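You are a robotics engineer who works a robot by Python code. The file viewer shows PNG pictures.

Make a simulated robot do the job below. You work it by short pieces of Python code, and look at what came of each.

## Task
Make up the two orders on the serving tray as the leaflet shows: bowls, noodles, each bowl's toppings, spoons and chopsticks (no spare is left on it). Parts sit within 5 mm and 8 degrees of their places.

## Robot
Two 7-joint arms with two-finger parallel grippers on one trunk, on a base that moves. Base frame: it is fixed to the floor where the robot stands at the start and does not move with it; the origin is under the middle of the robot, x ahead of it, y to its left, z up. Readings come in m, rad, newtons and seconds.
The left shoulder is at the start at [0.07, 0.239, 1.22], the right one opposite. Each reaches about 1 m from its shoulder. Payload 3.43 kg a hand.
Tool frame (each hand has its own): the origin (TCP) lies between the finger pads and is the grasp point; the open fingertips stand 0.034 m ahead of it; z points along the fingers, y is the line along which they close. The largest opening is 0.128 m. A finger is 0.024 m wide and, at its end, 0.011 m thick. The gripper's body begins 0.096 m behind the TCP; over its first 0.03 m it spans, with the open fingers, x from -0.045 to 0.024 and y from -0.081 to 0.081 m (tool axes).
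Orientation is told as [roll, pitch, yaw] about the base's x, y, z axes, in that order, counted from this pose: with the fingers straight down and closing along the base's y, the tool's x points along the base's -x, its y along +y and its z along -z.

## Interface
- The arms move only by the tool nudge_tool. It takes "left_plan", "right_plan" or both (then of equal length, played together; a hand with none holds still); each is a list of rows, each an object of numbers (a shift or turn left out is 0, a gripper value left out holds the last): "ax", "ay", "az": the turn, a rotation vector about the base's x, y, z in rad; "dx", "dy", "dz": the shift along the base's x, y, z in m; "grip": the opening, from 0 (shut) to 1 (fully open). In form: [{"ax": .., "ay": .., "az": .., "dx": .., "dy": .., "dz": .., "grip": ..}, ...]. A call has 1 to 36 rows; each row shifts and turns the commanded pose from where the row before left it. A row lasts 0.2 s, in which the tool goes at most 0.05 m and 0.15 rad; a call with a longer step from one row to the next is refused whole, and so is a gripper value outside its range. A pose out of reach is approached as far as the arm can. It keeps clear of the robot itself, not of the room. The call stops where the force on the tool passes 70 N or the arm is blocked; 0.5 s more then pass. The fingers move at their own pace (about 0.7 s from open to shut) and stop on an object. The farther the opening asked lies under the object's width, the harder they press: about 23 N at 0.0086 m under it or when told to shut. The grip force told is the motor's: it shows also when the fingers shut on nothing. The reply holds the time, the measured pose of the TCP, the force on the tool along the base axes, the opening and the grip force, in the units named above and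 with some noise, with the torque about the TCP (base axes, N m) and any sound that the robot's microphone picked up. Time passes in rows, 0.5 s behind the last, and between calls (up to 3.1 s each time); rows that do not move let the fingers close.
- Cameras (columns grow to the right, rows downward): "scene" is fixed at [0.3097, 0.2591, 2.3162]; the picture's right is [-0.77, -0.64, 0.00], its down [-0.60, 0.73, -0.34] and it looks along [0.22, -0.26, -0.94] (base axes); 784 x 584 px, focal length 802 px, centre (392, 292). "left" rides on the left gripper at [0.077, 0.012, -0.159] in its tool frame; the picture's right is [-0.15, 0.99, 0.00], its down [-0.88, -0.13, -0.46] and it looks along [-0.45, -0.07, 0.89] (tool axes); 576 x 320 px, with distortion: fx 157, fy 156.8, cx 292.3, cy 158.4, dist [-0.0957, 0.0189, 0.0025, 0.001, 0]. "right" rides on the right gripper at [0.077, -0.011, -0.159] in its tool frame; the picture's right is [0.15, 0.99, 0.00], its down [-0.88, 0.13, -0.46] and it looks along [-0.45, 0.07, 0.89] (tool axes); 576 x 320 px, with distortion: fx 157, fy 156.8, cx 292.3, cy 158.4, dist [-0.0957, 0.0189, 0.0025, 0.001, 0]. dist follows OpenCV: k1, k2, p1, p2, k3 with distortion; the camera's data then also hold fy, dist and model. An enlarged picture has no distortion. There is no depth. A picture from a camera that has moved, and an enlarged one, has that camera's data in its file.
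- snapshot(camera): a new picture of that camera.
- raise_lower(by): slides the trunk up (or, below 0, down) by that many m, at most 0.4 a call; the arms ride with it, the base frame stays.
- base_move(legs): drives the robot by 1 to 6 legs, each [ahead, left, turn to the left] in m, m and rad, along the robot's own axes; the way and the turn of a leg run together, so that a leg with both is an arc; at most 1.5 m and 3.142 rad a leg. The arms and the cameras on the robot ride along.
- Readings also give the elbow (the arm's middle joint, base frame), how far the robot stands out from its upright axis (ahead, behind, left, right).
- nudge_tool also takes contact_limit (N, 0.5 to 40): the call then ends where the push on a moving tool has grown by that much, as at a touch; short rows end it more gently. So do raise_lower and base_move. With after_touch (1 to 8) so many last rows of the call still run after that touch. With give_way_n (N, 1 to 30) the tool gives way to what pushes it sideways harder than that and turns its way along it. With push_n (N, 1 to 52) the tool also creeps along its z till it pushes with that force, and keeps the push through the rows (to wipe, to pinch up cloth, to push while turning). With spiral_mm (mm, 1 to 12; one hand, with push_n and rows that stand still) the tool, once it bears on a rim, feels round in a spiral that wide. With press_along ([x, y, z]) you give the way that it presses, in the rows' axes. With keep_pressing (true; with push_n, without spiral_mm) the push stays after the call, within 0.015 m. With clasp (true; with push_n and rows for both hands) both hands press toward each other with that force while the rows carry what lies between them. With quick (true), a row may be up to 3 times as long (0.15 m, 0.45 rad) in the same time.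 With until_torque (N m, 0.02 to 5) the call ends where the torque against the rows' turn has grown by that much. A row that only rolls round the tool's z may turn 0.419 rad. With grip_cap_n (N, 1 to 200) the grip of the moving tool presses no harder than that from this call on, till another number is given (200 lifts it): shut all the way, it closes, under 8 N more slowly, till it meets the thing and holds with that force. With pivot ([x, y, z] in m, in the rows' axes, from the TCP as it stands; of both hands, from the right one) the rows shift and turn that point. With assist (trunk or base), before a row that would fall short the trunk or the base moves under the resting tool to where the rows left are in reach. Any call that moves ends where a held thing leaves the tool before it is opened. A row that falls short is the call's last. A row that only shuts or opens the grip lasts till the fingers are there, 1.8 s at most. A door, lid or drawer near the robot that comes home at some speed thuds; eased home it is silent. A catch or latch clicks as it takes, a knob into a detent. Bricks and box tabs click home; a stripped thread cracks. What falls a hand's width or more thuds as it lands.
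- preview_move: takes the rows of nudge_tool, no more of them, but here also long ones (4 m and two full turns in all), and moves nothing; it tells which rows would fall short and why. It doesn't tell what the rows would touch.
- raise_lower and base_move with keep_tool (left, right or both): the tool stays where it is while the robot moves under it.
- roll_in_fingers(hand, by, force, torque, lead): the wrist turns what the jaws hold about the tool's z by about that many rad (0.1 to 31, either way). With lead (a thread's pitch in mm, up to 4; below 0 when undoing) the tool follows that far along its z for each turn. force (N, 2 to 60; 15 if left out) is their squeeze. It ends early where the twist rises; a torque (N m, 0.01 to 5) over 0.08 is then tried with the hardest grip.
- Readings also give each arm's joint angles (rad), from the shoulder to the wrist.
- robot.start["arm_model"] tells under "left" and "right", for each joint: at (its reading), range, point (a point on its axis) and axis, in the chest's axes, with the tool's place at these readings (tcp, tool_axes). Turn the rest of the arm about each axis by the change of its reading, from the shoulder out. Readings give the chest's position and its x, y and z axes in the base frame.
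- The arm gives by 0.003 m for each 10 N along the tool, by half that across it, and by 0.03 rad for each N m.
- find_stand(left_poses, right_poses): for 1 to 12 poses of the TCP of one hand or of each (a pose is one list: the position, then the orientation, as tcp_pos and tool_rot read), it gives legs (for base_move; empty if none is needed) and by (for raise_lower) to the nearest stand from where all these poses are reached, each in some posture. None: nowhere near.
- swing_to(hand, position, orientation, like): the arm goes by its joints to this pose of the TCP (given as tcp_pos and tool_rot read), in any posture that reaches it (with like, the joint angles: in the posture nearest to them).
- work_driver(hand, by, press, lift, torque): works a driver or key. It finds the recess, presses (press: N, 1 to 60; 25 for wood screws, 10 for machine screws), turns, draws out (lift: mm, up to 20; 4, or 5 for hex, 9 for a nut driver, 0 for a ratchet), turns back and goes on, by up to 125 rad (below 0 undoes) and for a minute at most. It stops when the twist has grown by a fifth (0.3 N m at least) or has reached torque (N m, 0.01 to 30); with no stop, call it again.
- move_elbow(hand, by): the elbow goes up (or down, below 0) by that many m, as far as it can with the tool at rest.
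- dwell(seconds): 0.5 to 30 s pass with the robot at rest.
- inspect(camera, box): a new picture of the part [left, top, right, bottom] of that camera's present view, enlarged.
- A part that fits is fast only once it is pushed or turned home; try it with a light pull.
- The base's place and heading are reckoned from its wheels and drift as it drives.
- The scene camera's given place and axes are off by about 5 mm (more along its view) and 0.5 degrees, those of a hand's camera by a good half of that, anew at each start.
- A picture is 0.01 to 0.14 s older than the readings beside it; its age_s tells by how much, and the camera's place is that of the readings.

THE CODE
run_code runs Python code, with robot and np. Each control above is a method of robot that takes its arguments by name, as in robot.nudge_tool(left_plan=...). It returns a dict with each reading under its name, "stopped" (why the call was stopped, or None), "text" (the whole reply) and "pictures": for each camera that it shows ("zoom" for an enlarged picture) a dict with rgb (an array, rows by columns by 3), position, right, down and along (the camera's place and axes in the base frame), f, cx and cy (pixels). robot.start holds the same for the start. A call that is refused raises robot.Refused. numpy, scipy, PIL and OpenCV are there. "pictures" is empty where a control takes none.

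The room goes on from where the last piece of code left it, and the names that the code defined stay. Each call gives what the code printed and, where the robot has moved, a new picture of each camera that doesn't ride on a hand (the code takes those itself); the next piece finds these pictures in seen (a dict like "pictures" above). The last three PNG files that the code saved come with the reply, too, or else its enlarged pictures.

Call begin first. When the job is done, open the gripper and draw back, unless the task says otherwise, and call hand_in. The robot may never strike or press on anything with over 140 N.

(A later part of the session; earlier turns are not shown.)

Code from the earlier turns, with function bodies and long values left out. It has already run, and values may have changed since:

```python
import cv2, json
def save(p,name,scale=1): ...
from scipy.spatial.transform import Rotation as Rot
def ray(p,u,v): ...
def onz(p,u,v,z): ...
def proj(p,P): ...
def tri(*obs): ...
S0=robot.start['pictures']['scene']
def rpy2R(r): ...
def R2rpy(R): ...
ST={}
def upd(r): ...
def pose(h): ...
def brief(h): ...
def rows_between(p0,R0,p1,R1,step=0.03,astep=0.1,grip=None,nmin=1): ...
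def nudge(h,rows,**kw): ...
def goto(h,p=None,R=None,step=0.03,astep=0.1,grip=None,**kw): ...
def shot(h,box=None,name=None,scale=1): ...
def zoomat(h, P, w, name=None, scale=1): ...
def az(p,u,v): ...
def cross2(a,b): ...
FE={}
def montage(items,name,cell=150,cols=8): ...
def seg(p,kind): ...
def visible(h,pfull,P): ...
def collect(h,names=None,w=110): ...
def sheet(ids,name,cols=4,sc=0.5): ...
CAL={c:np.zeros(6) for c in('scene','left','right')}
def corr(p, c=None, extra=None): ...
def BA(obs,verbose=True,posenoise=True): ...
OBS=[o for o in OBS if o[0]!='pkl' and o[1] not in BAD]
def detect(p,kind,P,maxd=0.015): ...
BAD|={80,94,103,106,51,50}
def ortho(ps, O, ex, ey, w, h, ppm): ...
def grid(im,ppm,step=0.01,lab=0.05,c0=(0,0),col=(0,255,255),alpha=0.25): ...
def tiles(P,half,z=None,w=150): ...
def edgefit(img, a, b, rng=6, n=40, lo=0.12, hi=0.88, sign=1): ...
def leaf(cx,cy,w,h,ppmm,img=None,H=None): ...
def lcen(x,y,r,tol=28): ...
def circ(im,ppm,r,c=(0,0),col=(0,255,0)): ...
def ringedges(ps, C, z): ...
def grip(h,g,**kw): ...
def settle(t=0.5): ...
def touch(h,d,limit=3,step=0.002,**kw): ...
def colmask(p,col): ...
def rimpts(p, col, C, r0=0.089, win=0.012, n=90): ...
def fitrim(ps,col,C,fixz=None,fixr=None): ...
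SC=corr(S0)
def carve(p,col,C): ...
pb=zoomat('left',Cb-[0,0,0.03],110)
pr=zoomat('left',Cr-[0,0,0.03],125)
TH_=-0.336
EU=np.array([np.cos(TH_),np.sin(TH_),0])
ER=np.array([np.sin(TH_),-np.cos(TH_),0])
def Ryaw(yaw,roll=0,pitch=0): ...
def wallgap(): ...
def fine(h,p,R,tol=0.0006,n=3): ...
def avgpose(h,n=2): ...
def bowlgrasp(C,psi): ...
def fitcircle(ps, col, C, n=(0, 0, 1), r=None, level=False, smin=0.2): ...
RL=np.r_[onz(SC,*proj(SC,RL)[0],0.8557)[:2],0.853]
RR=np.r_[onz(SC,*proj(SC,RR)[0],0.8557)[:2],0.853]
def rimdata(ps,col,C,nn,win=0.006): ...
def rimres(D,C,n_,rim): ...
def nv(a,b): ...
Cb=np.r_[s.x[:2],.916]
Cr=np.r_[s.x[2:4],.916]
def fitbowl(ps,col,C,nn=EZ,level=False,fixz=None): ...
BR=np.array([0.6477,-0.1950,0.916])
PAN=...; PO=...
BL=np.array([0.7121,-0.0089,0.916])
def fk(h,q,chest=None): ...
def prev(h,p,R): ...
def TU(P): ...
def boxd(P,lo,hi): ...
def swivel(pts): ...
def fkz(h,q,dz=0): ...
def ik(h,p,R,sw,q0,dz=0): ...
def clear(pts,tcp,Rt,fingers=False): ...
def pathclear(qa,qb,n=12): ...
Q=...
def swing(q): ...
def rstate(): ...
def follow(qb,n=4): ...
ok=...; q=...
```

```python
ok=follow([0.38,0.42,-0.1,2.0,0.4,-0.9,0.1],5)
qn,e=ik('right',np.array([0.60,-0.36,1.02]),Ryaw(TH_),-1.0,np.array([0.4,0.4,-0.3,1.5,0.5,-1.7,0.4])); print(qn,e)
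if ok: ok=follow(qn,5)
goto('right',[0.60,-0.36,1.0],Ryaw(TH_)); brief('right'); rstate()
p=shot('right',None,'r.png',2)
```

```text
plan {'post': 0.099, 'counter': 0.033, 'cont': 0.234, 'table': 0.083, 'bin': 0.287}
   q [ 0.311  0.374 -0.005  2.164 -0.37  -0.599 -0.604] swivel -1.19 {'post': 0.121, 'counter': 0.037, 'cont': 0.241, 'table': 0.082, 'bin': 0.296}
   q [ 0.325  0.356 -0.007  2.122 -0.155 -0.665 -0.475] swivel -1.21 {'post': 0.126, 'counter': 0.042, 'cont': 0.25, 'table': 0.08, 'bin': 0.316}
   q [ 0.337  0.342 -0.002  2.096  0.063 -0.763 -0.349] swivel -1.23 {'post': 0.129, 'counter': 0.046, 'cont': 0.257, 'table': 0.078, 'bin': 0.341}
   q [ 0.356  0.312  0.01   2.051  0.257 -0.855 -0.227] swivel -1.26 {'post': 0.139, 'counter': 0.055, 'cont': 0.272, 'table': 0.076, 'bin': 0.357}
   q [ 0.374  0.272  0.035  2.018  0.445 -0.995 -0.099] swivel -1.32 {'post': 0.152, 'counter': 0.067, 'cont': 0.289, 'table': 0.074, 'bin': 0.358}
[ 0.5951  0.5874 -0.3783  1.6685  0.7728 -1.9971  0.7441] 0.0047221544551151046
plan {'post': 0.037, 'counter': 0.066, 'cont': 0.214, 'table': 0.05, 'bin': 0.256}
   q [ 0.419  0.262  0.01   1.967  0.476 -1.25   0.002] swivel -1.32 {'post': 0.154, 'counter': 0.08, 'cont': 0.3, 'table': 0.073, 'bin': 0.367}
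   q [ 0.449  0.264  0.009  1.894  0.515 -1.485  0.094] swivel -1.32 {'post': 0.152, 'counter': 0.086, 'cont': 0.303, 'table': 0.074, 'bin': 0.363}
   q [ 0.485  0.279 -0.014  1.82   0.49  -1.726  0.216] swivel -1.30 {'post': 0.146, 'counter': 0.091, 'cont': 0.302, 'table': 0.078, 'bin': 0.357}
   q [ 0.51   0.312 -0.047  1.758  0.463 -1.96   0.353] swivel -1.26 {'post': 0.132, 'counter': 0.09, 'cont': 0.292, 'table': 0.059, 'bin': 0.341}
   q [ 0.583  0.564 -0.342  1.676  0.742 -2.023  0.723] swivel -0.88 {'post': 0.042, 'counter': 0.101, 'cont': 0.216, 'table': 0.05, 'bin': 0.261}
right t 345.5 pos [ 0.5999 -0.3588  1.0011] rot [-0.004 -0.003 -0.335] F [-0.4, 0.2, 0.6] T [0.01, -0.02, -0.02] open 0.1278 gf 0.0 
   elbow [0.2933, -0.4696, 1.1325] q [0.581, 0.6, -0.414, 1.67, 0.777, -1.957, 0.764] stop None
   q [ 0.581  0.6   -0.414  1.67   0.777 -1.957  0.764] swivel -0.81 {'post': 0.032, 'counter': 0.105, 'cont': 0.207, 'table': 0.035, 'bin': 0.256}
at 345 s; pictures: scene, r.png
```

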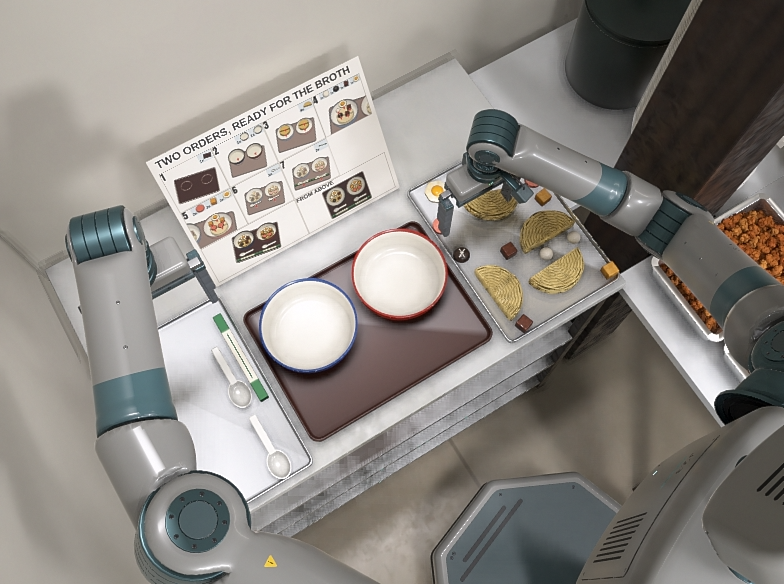

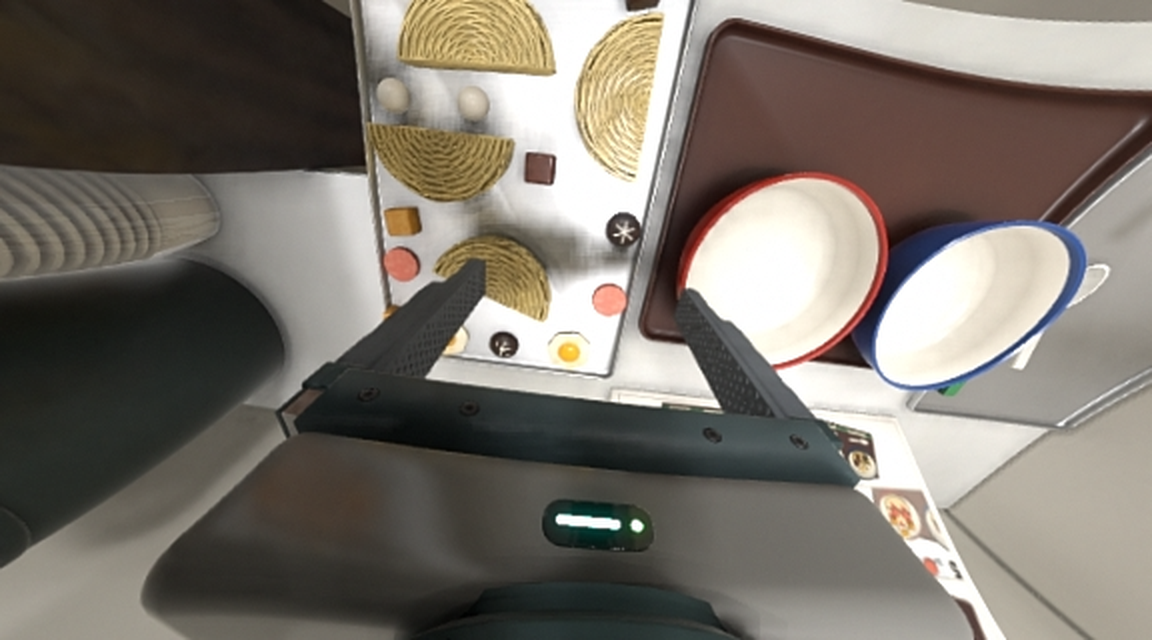

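```python
def rclear():
    q=np.array(ST['right_joint angles']); F=fk('right',q); return clear(*F),swivel(F[0]),q
def tuck(want=-1.15):
    for i in range(3):
        c,sw,q=rclear()
        if sw<want+0.12 or q[5]<-1.88 or c['post']>0.09 or c['counter']<0.03: break
        upd(robot.move_elbow(hand='right',by=-0.02))
def rgo(p,R=None,chunk=0.04,step=0.02,astep=0.08,**kw):
    t,R0=pose('right'); R=R0 if R is None else R; p=np.array(p,float)
    rv=Rot.from_matrix(R@R0.T).as_rotvec()
    n=int(max(1,np.ceil(np.linalg.norm(p-t)/chunk),np.ceil(np.linalg.norm(rv)/0.5)))
    for i in range(1,n+1):
        r=goto('right',t+(p-t)*i/n,Rot.from_rotvec(rv*i/n).as_matrix()@R0,step=step,astep=astep,**kw)
        if r['stopped']: raise RuntimeError('stopped')
        tuck(); c,sw,q=rclear()
        if min(c['post'],c['counter'],c['bin'])<0.008: print(c,sw,q); raise RuntimeError('too close')
    return r
rgo([0.60,-0.38,0.95],Ryaw(TH_)); rstate()
FE['ham2']['P']=onz(SC,533,178.5,0.8585)
items=collect('right')
for P,R in [([0.64,-0.44,0.95],Ryaw(TH_)),([0.62,-0.42,0.95],Ryaw(0.7)),([0.60,-0.42,0.95],Ryaw(1.5)),([0.60,-0.42,0.95],Ryaw(-1.2)),([0.58,-0.42,0.95],Ryaw(-2.2)),([0.60,-0.40,0.95],Ryaw(-0.3,0,-0.35))]:
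    rgo(P,R); rstate(); items+=collect('right')
montage(items,'m.png',cell=120,cols=10)
```

```text
q [ 0.482  0.499 -0.248  1.574  0.597 -1.92   0.576] swivel -0.96 {'post': 0.068, 'counter': 0.074, 'cont': 0.224, 'table': -0.015, 'bin': 0.294}
   q [ 0.571  0.482 -0.152  1.347  0.513 -1.868  0.365] swivel -1.04 {'post': 0.07, 'counter': 0.096, 'cont': 0.24, 'table': -0.015, 'bin': 0.251}
   q [ 0.513  0.429 -0.084  1.454  0.447 -1.939 -0.67 ] swivel -1.12 {'post': 0.088, 'counter': 0.08, 'cont': 0.249, 'table': -0.015, 'bin': 0.257}
   q [ 0.489  0.567 -0.248  1.529  0.644 -1.881 -1.309] swivel -0.90 {'post': 0.043, 'counter': 0.083, 'cont': 0.201, 'table': -0.015, 'bin': 0.241}
   q [ 0.463  0.325  0.082  1.532  0.279 -2.019  1.1  ] swivel -1.30 {'post': 0.125, 'counter': 0.076, 'cont': 0.277, 'table': -0.015, 'bin': 0.281}
   q [ 0.414  0.379  0.037  1.593  0.365 -2.014  2.171] swivel -1.21 {'post': 0.108, 'counter': 0.059, 'cont': 0.251, 'table': -0.015, 'bin': 0.286}
   q [ 0.272  0.429 -0.065  1.808  0.321 -1.712  0.424] swivel -1.08 {'post': 0.11, 'counter': 0.029, 'cont': 0.216, 'table': -0.014, 'bin': 0.276}
at 398 s; pictures: scene, m.png
```

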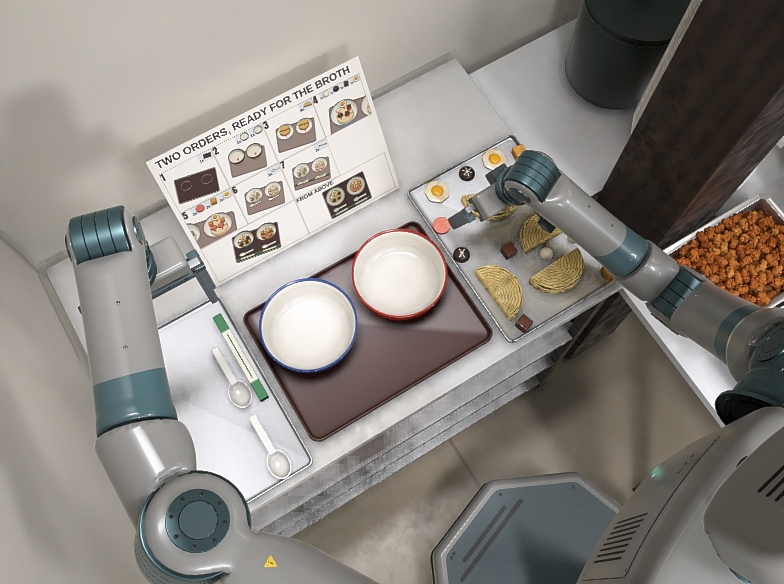

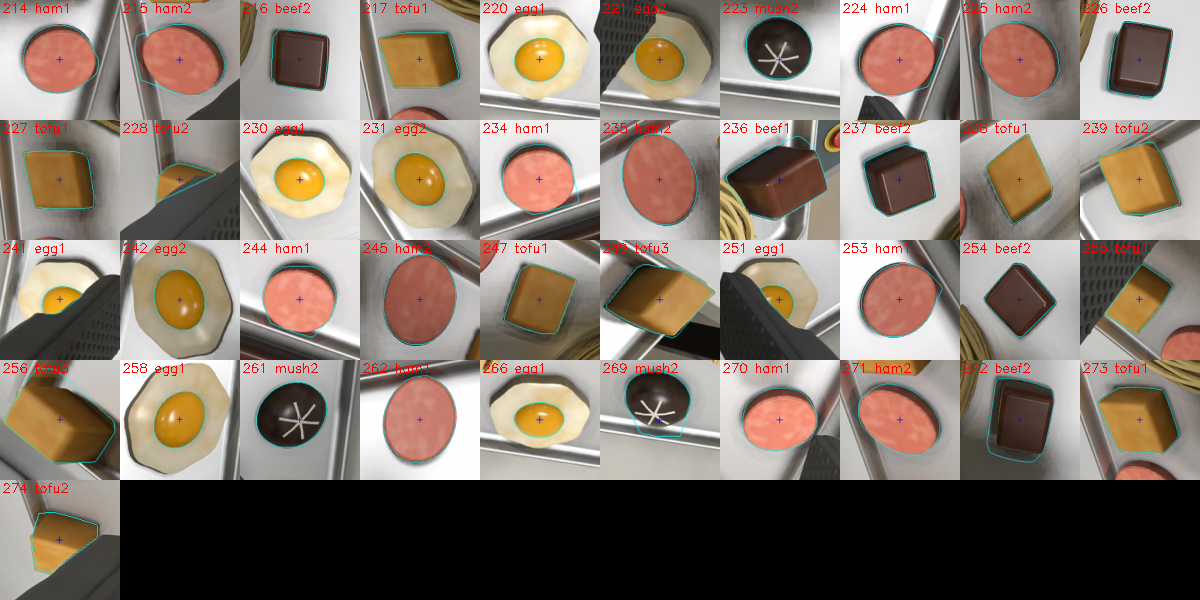

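```python
BAD|={215,224,228,234,236,241,244,249,251,255,256,269,272,274,126}
oldSC=corr(S0); uvs={k:proj(oldSC,np.r_[v[:2],z])[0] for k,v,z in(('RL',RL,0.8557),('RR',RR,0.8557),('BL',BL,0.916),('BR',BR,0.916))}
e=BA([o for o in OBS if o[1] not in BAD])
SC=corr(S0)
for k,z in(('RL',0.8557),('RR',0.8557),('BL',0.916),('BR',0.916)): print(k,globals()[k],onz(SC,*uvs[k],z))
```

```text
scene [ 0.011   0.0076 -0.0013  0.0018 -0.0017 -0.0039] sd [0.0026 0.0026 0.0011 0.0042 0.0041 0.0019]
left [-0.0043 -0.0047  0.0023  0.0009  0.0002  0.0023] sd [0.002  0.0014 0.001  0.0005 0.0008 0.0008]
right [-0.0005 -0.0066 -0.0002  0.0021 -0.0005  0.001 ] sd [0.0034 0.0034 0.002  0.001  0.001  0.0009]
beef1 [ 0.4085 -0.2797  0.8646] sd [0.0006 0.0005 0.0013] 3
beef2 [ 0.5222 -0.3845  0.8651] sd [0.0003 0.0003 0.001 ] 11
egg1 [ 0.7139 -0.4     0.8627] sd [0.0004 0.0003 0.0011] 8
egg2 [ 0.6679 -0.5332  0.8633] sd [0.0004 0.0005 0.0011] 7
ham1 [ 0.66   -0.3453  0.8585] sd [0.0003 0.0003 0.001 ] 12
ham2 [ 0.5789 -0.548   0.8589] sd [0.0004 0.0006 0.0012] 5
mush1 [ 0.5903 -0.3209  0.8664] sd [0.0002 0.0004 0.0011] 9
mush2 [ 0.6925 -0.4711  0.8676] sd [0.0005 0.0006 0.0012] 6
pk1 [0.8555 0.0863 0.8682] sd [0.0007 0.0005 0.0014] 5
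pk2 [0.7111 0.1354 0.8691] sd [0.0004 0.0004 0.0012] 8
tofu1 [ 0.5383 -0.5236  0.8659] sd [0.0003 0.0005 0.001 ] 12
tofu2 [ 0.6367 -0.5773  0.8649] sd [0.0005 0.0008 0.0013] 4
median 0.2430803197294692 big []
pose noise [0.0006 0.0004 0.0003 0.0002 0.0003 0.0002]
RL [ 0.7121 -0.01    0.853 ] [ 0.7121 -0.0101  0.8557]
RR [ 0.6476 -0.1952  0.853 ] [ 0.6476 -0.1954  0.8557]
BL [ 0.7121 -0.0089  0.916 ] [ 0.7121 -0.009   0.916 ]
BR [ 0.6477 -0.195   0.916 ] [ 0.6476 -0.1952  0.916 ]
at 398 s; pictures: none, as the robot has not moved
```

```python
RL[:2]=[0.7121,-0.0101];RR[:2]=[0.6476,-0.1954];BL[:2]=[0.7121,-0.009];BR[:2]=[0.6476,-0.1952]
def PP(x,y,z=0.876): return np.r_[(PO+ER*x/1000+EU*y/1000)[:2],z]
rgo([0.56,-0.40,0.945],Ryaw(TH_)); rstate(); settle()
NC={'A':PP(-118,-85),'B':PP(28,-18),'C':PP(0,-122),'D':PP(-30,78)}
NV={k:[zoomat('right',P,170)] for k,P in NC.items() if k!='D'}
rgo([0.66,-0.46,0.945],Ryaw(TH_)); rstate(); settle()
NV['D']=[zoomat('right',NC['D'],170)]
for k in 'AB': NV[k].append(zoomat('right',NC[k],200))
rows=[]
for z in(0.874,0.878):
    rows.append(np.hstack([grid(ortho(ps,np.r_[NC['B'][:2],z],ER,EU,0.14,0.09,2800),2800,alpha=0.15) for ps in (PAN,NV['B'][0],NV['B'][1])]))
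    rows.append(np.hstack([grid(ortho(ps,np.r_[NC['A'][:2],z],EU,-ER,0.14,0.09,2800),2800,alpha=0.15) for ps in (PAN,NV['A'][0],NV['A'][1])]))
save(np.vstack(rows),'a.png')
```

```text
q [ 0.365  0.464 -0.084  1.679  0.513 -1.988  0.475] swivel -1.06 {'post': 0.086, 'counter': 0.048, 'cont': 0.216, 'table': -0.015, 'bin': 0.264}
   q [ 0.628  0.456 -0.11   1.218  0.447 -1.831  0.272] swivel -1.11 {'post': 0.079, 'counter': 0.109, 'cont': 0.256, 'table': -0.015, 'bin': 0.238}
at 407 s; pictures: scene, a.png
```

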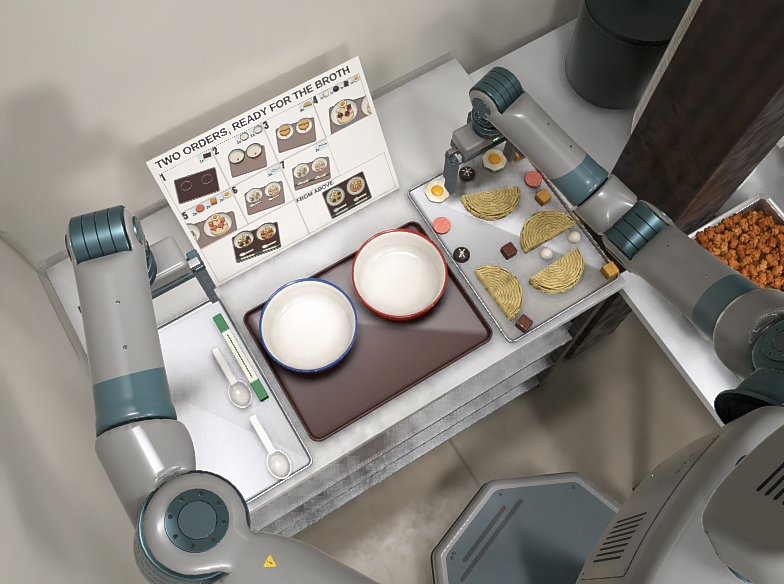

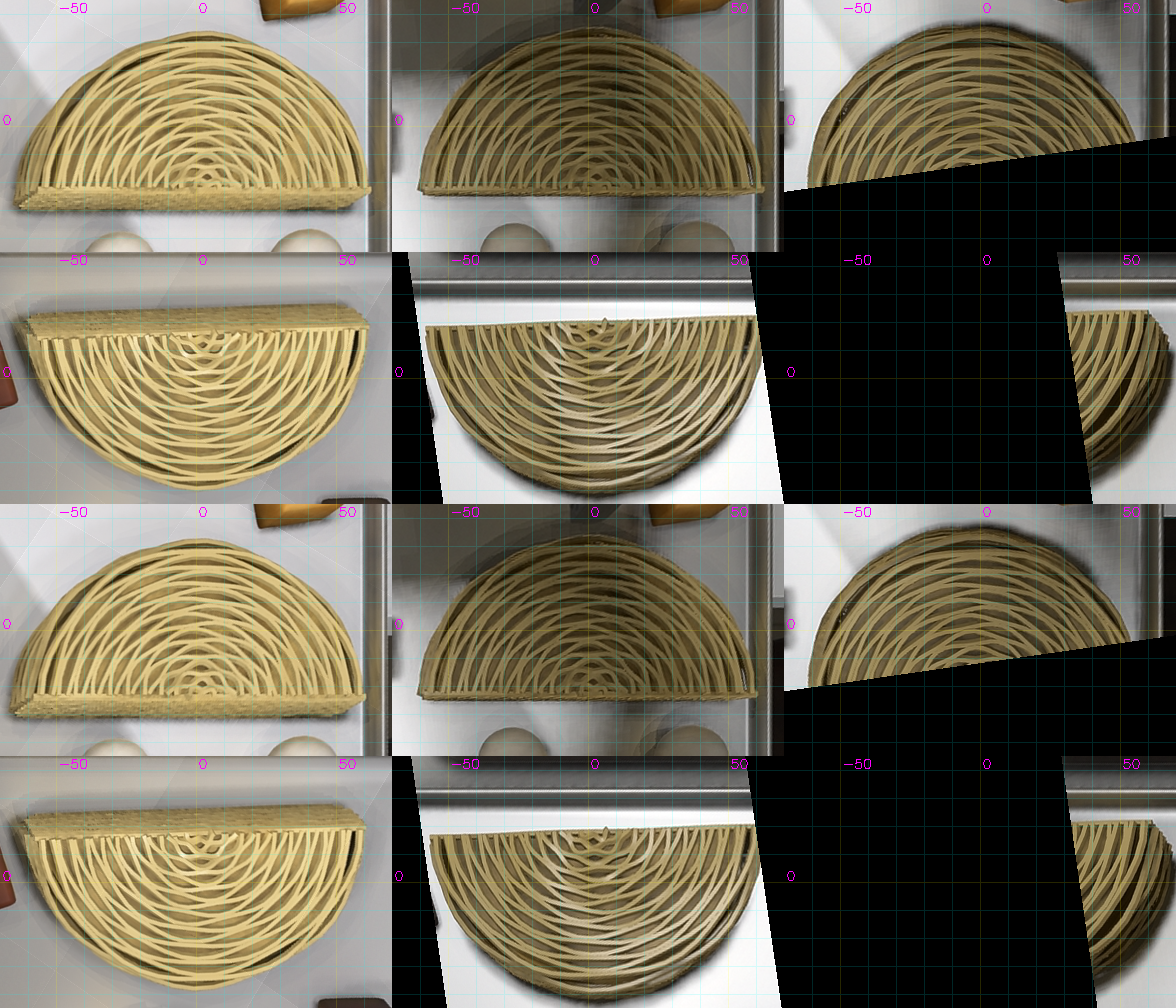

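```python
def hp(im,s=6):
    g=im.astype(np.float32).mean(2); g=g/(cv2.GaussianBlur(g,(0,0),s)+1)-1; return cv2.GaussianBlur(g,(0,0),1.0)
for k in 'ABCD':
    out=[]
    for z in np.arange(0.866,0.886,0.002):
        a=hp(ortho(PAN,np.r_[NC[k][:2],z],ER,EU,0.04,0.04,3000)); b=hp(ortho(NV[k][0],np.r_[NC[k][:2],z],ER,EU,0.052,0.052,3000))
        r=cv2.matchTemplate(b,a,cv2.TM_CCOEFF_NORMED); j=np.unravel_index(r.argmax(),r.shape); out.append((round(z,3),round(float(r.max()),2),round((j[1]-18)/3,1),round(-(j[0]-18)/3,1)))
    print(k,[tuple(map(float,o)) for o in out[2:-2]])
ZN=0.875
def nview(ps,P,ang,z,w=0.14,h=0.09,ppm=4000):
    # ang: direction (base frame) from the flat side towards the arc
    ey=np.array([np.cos(ang),np.sin(ang),0]); ex=np.array([ey[1],-ey[0],0])
    return ortho(ps,np.r_[P[:2],z]+ey*0.025,ex,ey,w,h,ppm)
NP_={'A':(PP(-135.5,-83),TH_-np.pi/2-0.03),'B':(PP(29,-41),TH_),'C':(PP(1,-92),TH_+np.pi+0.05),'D':(PP(-18,104),TH_+np.pi-0.35)}
save(np.vstack([np.hstack([grid(nview(ps,*NP_[k],ZN,ppm=3500),3500,c0=(0,0.025),alpha=0.2) for ps in(PAN,NV[k][0])]) for k in 'ABCD']),'a.png')
```

```text
A [(0.87, 0.5, -6.0, -2.3), (0.872, 0.75, -5.3, -1.7), (0.874, 0.77, -4.0, -1.0), (0.876, 0.79, -2.7, -0.3), (0.878, 0.79, -1.3, 0.7), (0.88, 0.78, 0.0, 1.3), (0.882, 0.79, 1.0, 2.0)]
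B [(0.87, 0.78, -1.7, 0.3), (0.872, 0.82, -1.0, 0.7), (0.874, 0.87, -1.0, 0.7), (0.876, 0.91, -0.7, 1.0), (0.878, 0.92, -0.3, 1.0), (0.88, 0.94, 0.0, 1.3), (0.882, 0.94, 0.0, 1.3)]
C [(0.87, 0.66, -3.0, -4.0), (0.872, 0.72, -2.3, -3.0), (0.874, 0.77, -2.0, -2.0), (0.876, 0.81, -1.3, -1.0), (0.878, 0.83, -1.0, 0.0), (0.88, 0.85, -0.3, 1.0), (0.882, 0.86, 0.0, 2.3)]
D [(0.87, 0.58, -6.0, -2.3), (0.872, 0.68, -5.7, -1.7), (0.874, 0.74, -4.7, -1.0), (0.876, 0.77, -3.7, -0.7), (0.878, 0.82, -2.7, 0.0), (0.88, 0.84, -2.0, 0.7), (0.882, 0.83, -0.7, 1.0)]
at 407 s; pictures: a.png
```

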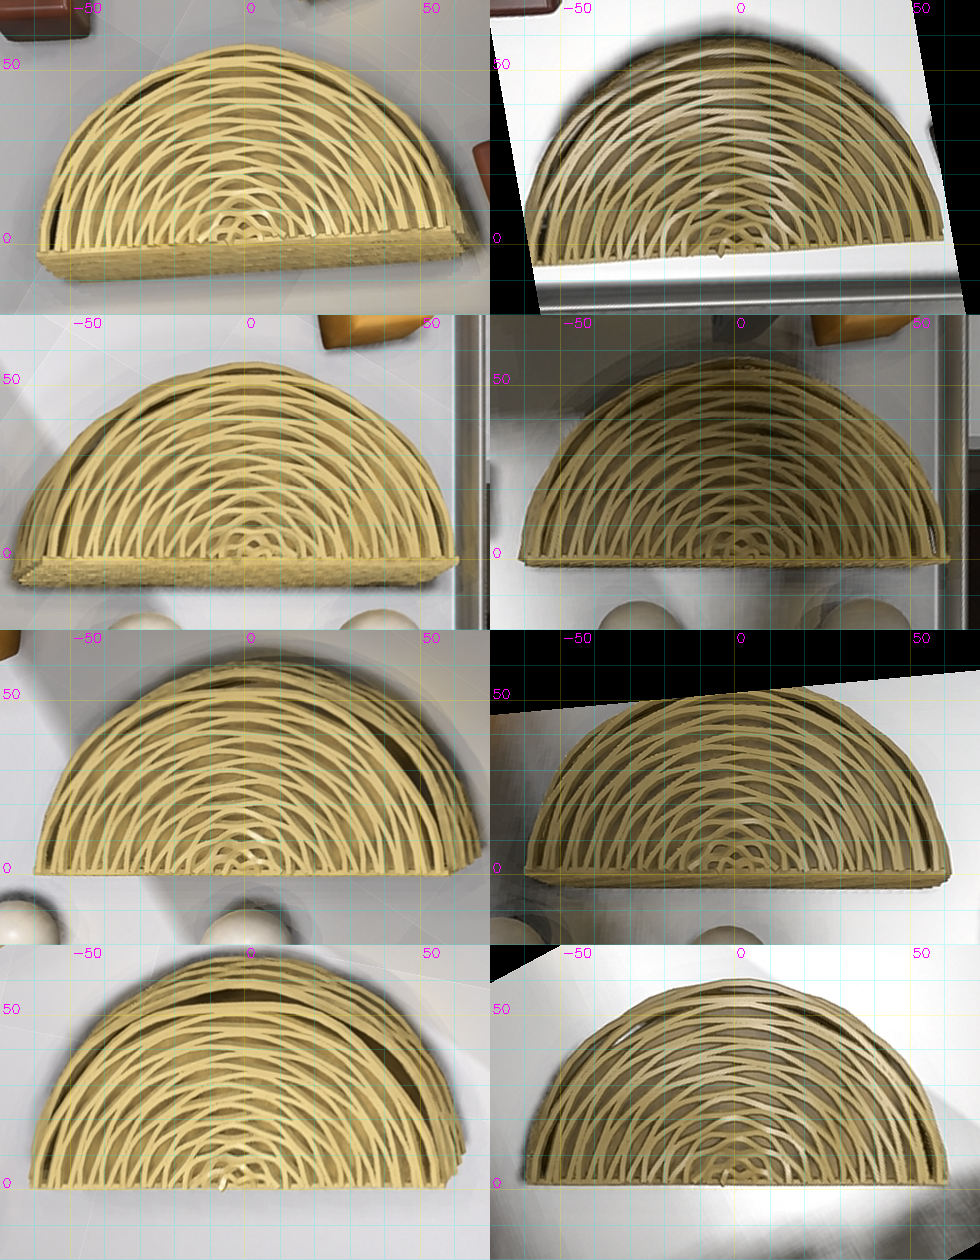

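```python
ZN=0.8795
rgo([0.645,-0.465,0.925],Ryaw(TH_)); settle()
pD=zoomat('right',NC['D'],190)
NP_['D']=(PP(-19.5,103),TH_+np.pi-0.35)
im=nview([pD],*NP_['D'],ZN,ppm=8000); save(grid(im,8000,0.005,0.025,c0=(0,0.025),alpha=0.15),'a.png')
# outer profile from the low side views
ims=[]
for p,C in((pb,Cb),(pr,Cr)):
    q=corr(p); im=cv2.resize(p['rgb'],None,fx=2,fy=2,interpolation=cv2.INTER_CUBIC)
    for r,z,c in((0.090,0.916,(0,255,0)),(0.088,0.900,(255,255,0)),(0.0855,0.888,(0,255,255)),(0.082,0.878,(255,0,255)),(0.076,0.866,(0,255,0))):
        aa=np.arange(0,6.28,0.04); uv=proj(q,np.c_[C[0]+r*np.cos(aa),C[1]+r*np.sin(aa),np.full(len(aa),z)])*2
        for u in uv: cv2.circle(im,(int(u[0]),int(u[1])),1,c,-1)
    ims.append(im)
save(np.vstack(ims),'b.png')
```

```text
at 408 s; pictures: scene, a.png, b.png
```

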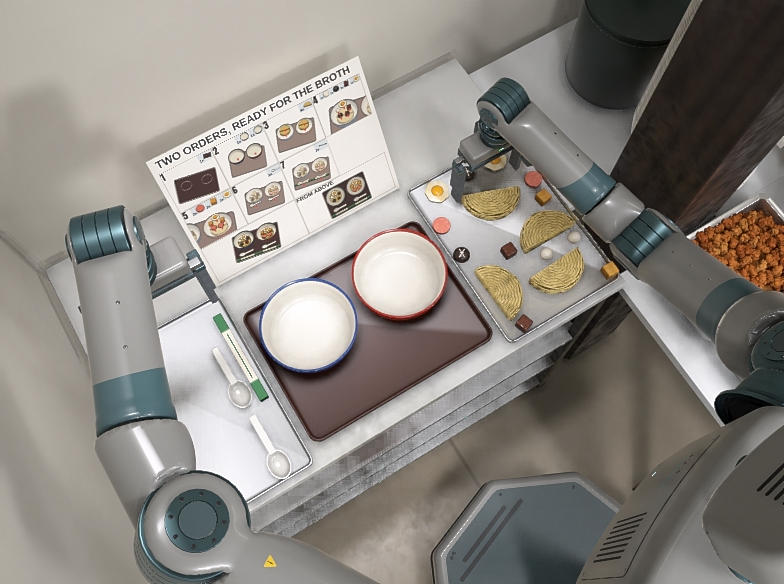

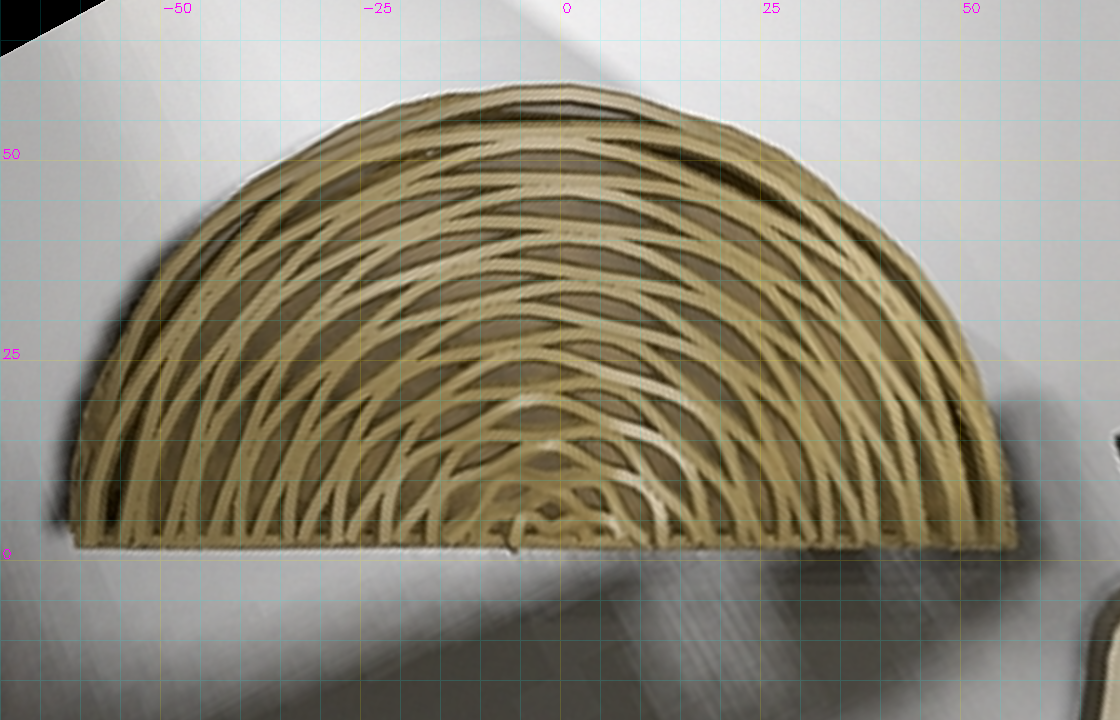

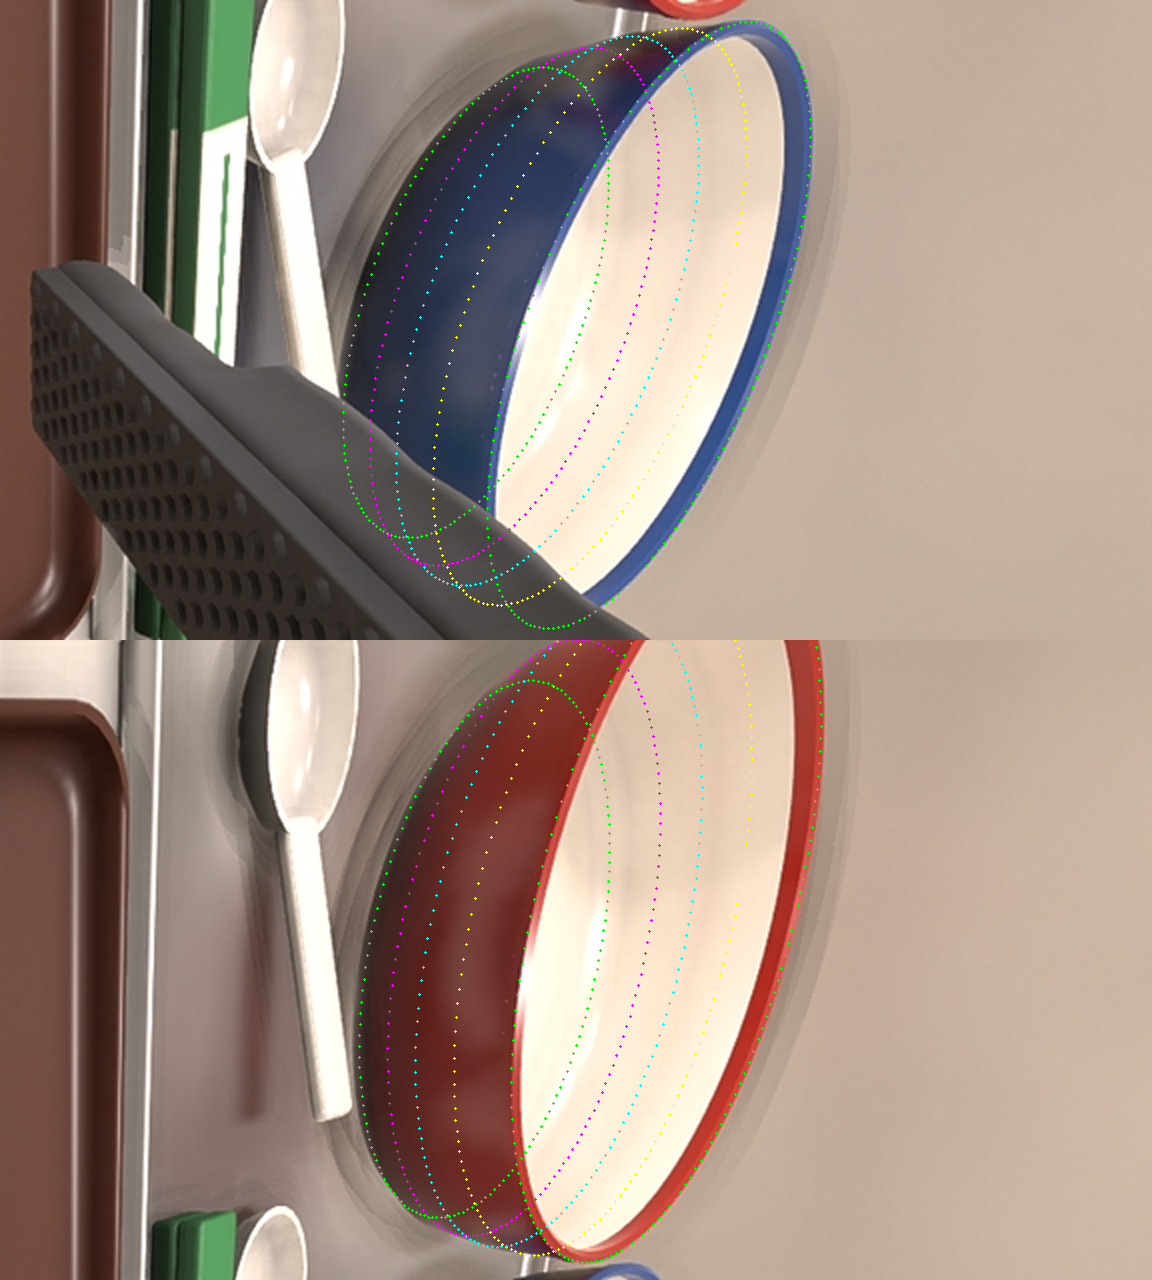

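```python
def axes(ang): ey=np.array([np.cos(ang),np.sin(ang),0]); return np.array([ey[1],-ey[0],0]),ey
P,a=NP_['D']; a-=0.002; ex,ey=axes(a); PD=P+ex*-0.002+ey*0.0015
TPL=hp(nview([pD],PD,a,ZN,0.12,0.06,3000))
X,Y=np.meshgrid((np.arange(360)+.5-180)/3,25+(90-np.arange(180)-.5)/3); TM=((np.hypot(X,Y)<50)&(Y>2)).astype(np.float32)
def fitnoodle(ps,P,a,z,rng=0.008,arng=0.1):
    P=np.array(P,float)
    for it,(ar,na) in enumerate(((arng,11),(arng/5,9))):
        best=None
        for da in np.linspace(-ar,ar,na):
            im=hp(nview(ps,P,a+da,z,0.12+2*rng,0.06+2*rng,3000))
            r=cv2.matchTemplate(im,TPL,cv2.TM_CCORR_NORMED,mask=TM); r=np.nan_to_num(r,posinf=0,neginf=0); j=np.unravel_index(r.argmax(),r.shape)
            if best is None or r[j]>best[0]: best=(r[j],da,(j[1]-(r.shape[1]-1)/2)/3000,-(j[0]-(r.shape[0]-1)/2)/3000)
        a+=best[1]; ex,ey=axes(a); P=P+ex*best[2]+ey*best[3]
    return np.r_[P[:2],z],a,round(float(best[0]),2)
NP_['A']=(NP_['A'][0],NP_['A'][1]+0.05)
NF={}
for k in 'ABCD':
    f1=fitnoodle(PAN,*NP_[k],ZN); f2=fitnoodle([NV[k][0]],*NP_[k],ZN); print(k,f1,f2)
    NF[k]=((f1[0]+f2[0])/2,(f1[1]+f2[1])/2)
save(np.vstack([np.hstack([grid(nview(PAN,*NF[k],ZN,ppm=3500),3500,c0=(0,0.025),alpha=0.2) for k in kk]) for kk in('AB','CD')]),'a.png')
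```

```text
A (array([ 0.4915, -0.2891,  0.8795]), np.float64(-1.8717963267948965), 0.88) (array([ 0.4926, -0.289 ,  0.8795]), np.float64(-1.8767963267948966), 0.93)
B (array([ 0.4756, -0.4581,  0.8795]), np.float64(-0.331), 0.85) (array([ 0.4765, -0.4584,  0.8795]), np.float64(-0.341), 0.85)
C (array([ 0.4368, -0.4156,  0.8795]), np.float64(2.855592653589793), 0.87) (array([ 0.4378, -0.4156,  0.8795]), np.float64(2.850592653589793), 0.86)
D (array([ 0.6263, -0.4624,  0.8795]), np.float64(2.455592653589793), 0.88) (array([ 0.6273, -0.4607,  0.8795]), np.float64(2.4505926535897933), 0.98)
at 408 s; pictures: a.png
```

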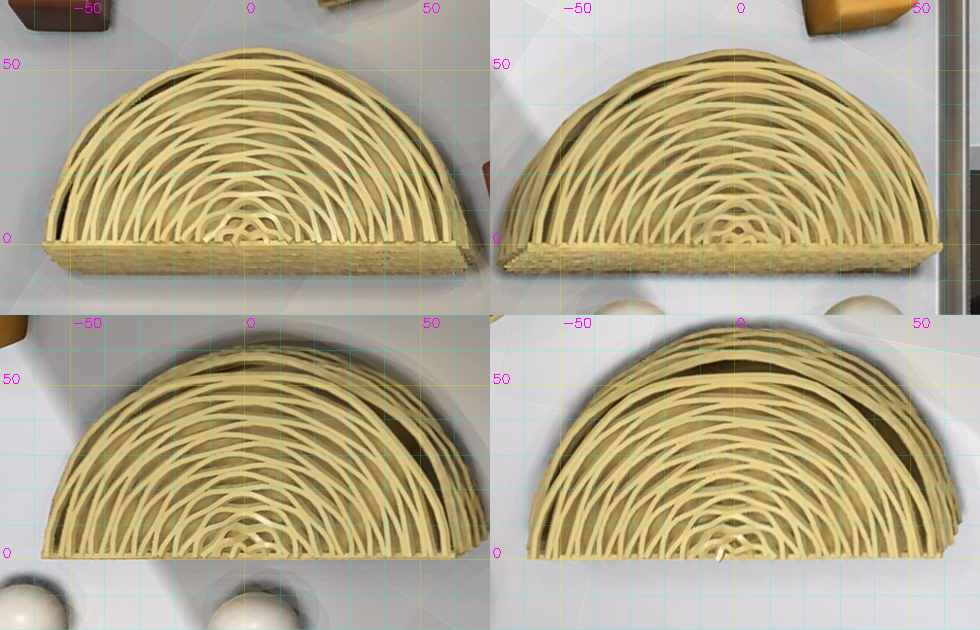

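```python
def trunk(z):
    by=z-ST['chest position'][2]; by=min(by,ST['trunk travel left (down, up)'][1]-0.004)
    if abs(by)>0.004: upd(robot.raise_lower(by=float(by),keep_tool='right'))
def setgrip(h,w,wait=0.5,**kw):
    nudge(h,[dict(grip=float(np.clip(w/0.128,0,1)))],**kw); settle(wait)
def rfine(p,R,tol=0.0007,n=3): 
    for i in range(n+1):
        t,R0=avgpose('right',2); e=np.array(p)-t; a=Rot.from_matrix(R@R0.T).as_rotvec()
        if i==n or (np.linalg.norm(e)<tol and np.linalg.norm(a)<0.008): break
        nudge('right',rows_between(t,R0,t+0.8*e,Rot.from_rotvec(a*(0.7 if np.linalg.norm(a)>0.005 else 0)).as_matrix()@R0))
    print('  err mm',np.round(e*1000,1),'rad',np.round(a,3))
    return t,R0
trunk(1.452); brief('right'); print(ST['chest position'])
def npose(k,psi_sign=1):
    P,a=NF[k]; ex,ey=axes(a); psi=a-np.pi/2
    return P+ey*0.029,psi
cB,psiB=npose('B'); print(cB,psiB)
rgo([0.60,-0.44,0.935],Ryaw(-1.0)); setgrip('right',0.067)
rgo([cB[0],cB[1],0.928],Ryaw(psiB)); rstate(); rfine([cB[0],cB[1],0.92],Ryaw(psiB))
p=shot('right',[190,70,400,187],'r.png',2); print(fitnoodle([p],*NF['B'],ZN),NF['B'])
```

```text
right t 409.5 pos [ 0.6453 -0.4641  0.9243] rot [ 0.001  0.001 -0.335] F [0.1, 0.0, 0.3] T [0.02, -0.02, 0.0] open 0.1278 gf 0.2 
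   elbow [0.3042, -0.4185, 1.1396] q [0.564, 0.443, -0.099, 1.166, 0.431, -1.723, 0.246] stop None
[0.0081, -0.0016, 1.451]
[ 0.5034 -0.4678  0.8795] -1.9067963267948966
   q [ 0.262  0.197  0.408  1.681  0.079 -1.995  1.494] swivel -1.49 {'post': 0.117, 'counter': 0.078, 'cont': 0.294, 'table': -0.015, 'bin': 0.227}
  err mm [ 0.4  0.4 -0.4] rad [ 0.003 -0.002  0.001]
(array([ 0.4742, -0.4576,  0.8795]), np.float64(-0.336), 0.88) (array([ 0.4761, -0.4583,  0.8795]), np.float64(-0.336))
at 422 s; pictures: scene, r.png
```

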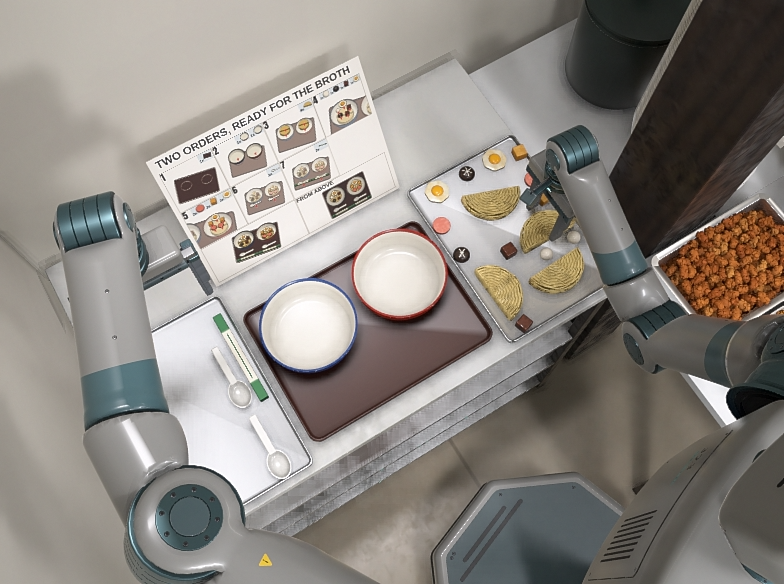

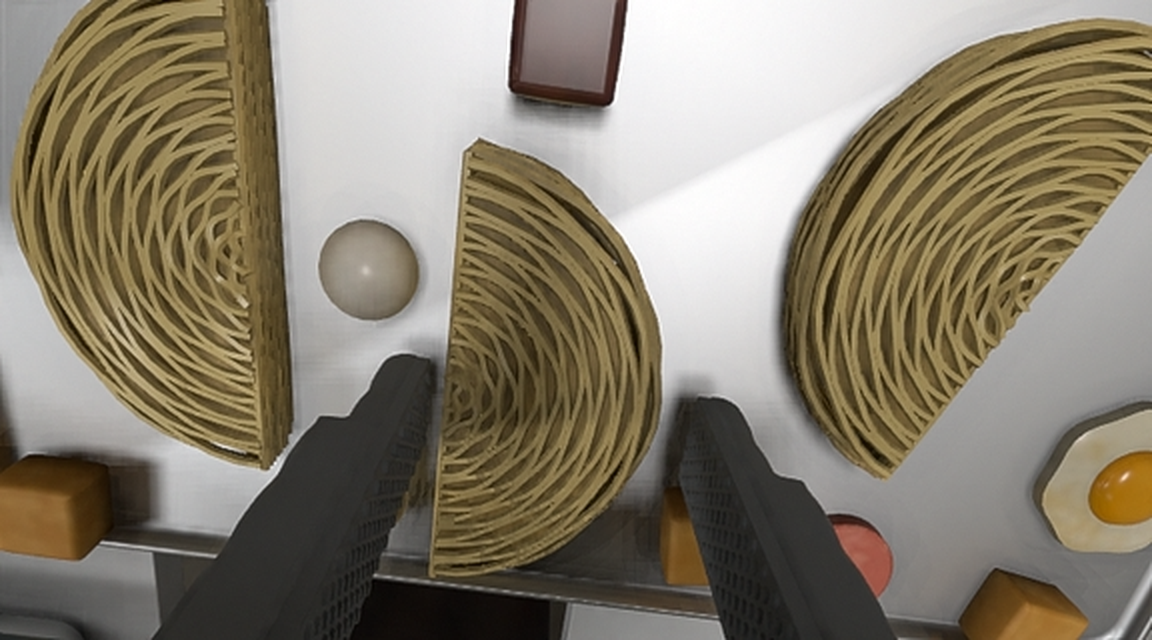

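```python
t,R=pose('right'); print(ST['right_opening'])
pc=shot('right',[220,110,380,200])
im=ortho(pc,t+R@[0.012,0,0.0],R[:,1],-R[:,2],0.12,0.09,8000); save(grid(im,8000,0.005,0.01,alpha=0.2),'b.png')
ps=zoomat('scene',cB+[0,0,0.02],130,'a.png')
```

```text
0.0668
at 422 s; pictures: b.png, a.png
```

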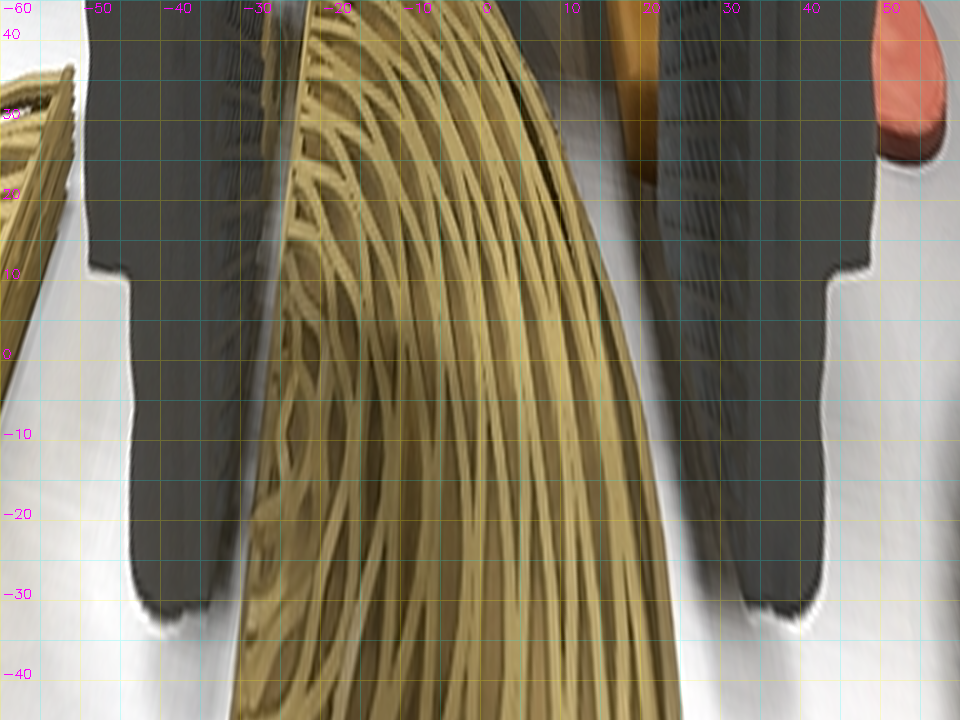

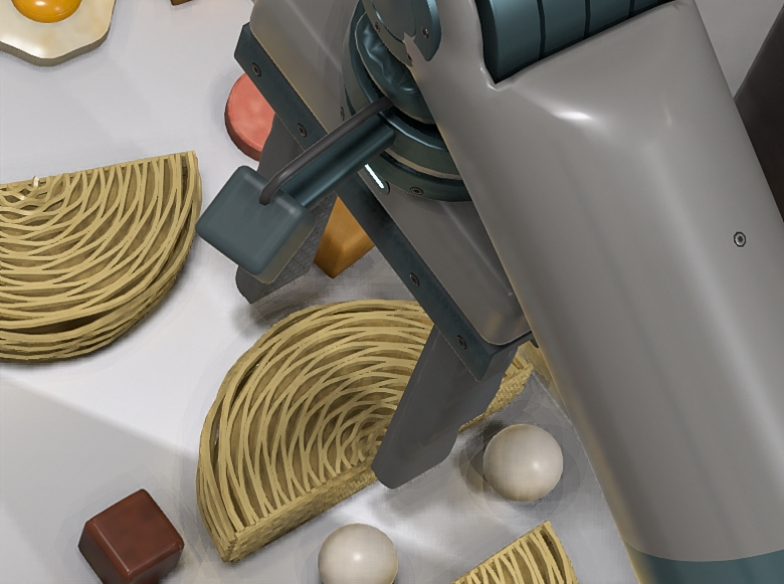

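```python
CAL['right'][3]+=0.0004
def grasp(h,cap,wait=1.0):
    nudge(h,[dict(grip=0.0)],grip_cap_n=cap); settle(wait); print('  grip',ST[h+'_opening'],ST[h+'_gripper_force'],ST[h+'_ft_force'])
def descend(h,z,limit=3,step=0.003):
    t,R=pose(h); n=int(np.clip(np.ceil(abs(z-t[2])/step),1,36))
    return nudge(h,[dict(dz=float((z-t[2])/n))]*n,contact_limit=limit)
cB=cB-EU*0.001; Rg=Ryaw(psiB)
rfine([cB[0],cB[1],0.917],Rg,n=1)
r=descend('right',ZN-0.011+0.034)
if not r['stopped']:
    rfine([cB[0],cB[1],ZN+0.023],Rg,n=1); grasp('right',12); t0,R0=avgpose('right'); print(t0)
    p1=shot('right',[190,70,400,187]); f=fitnoodle([p1],*NF['B'],ZN); print(f, p1['R'].T@(f[0]-p1['tcp']))
    goto('right',t0+[0,0,0.012],step=0.004); settle(1); brief('right')
    p2=shot('right',[190,70,400,187]); z=ZN+p2['tcp'][2]-t0[2]; f=fitnoodle([p2],*NF['B'],z); print(f, p2['R'].T@(f[0]-p2['tcp']))
    sheet([p1['id'],p2['id']],'m.png',cols=2,sc=1)
```

```text
err mm [ 0.1 -0.1 -0.5] rad [ 0.003 -0.002  0.001]
  err mm [-1.5  1.1  0.8] rad [ 0.003 -0.002  0.001]
  grip 0.0574 10.8 [-0.1, 0.1, -0.4]
[ 0.5041 -0.4687  0.9016]
(array([ 0.4762, -0.4597,  0.8795]), np.float64(-0.336), 0.86) [-0.0007 -0.0292  0.0222]
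right t 434.8 pos [ 0.503  -0.4686  0.9152] rot [-0.003 -0.003 -1.908] F [-0.4, 0.0, -1.3] T [0.02, -0.03, 0.01] open 0.0574 gf 11.7 
   elbow [0.2035, -0.3347, 1.053] q [0.255, 0.19, 0.412, 1.649, 0.072, -1.958, 1.491] stop None
(array([ 0.4775, -0.4602,  0.8931]), np.float64(-0.34600000000000003), 0.88) [-0.0004 -0.0268  0.0222]
at 435 s; pictures: scene, m.png
```

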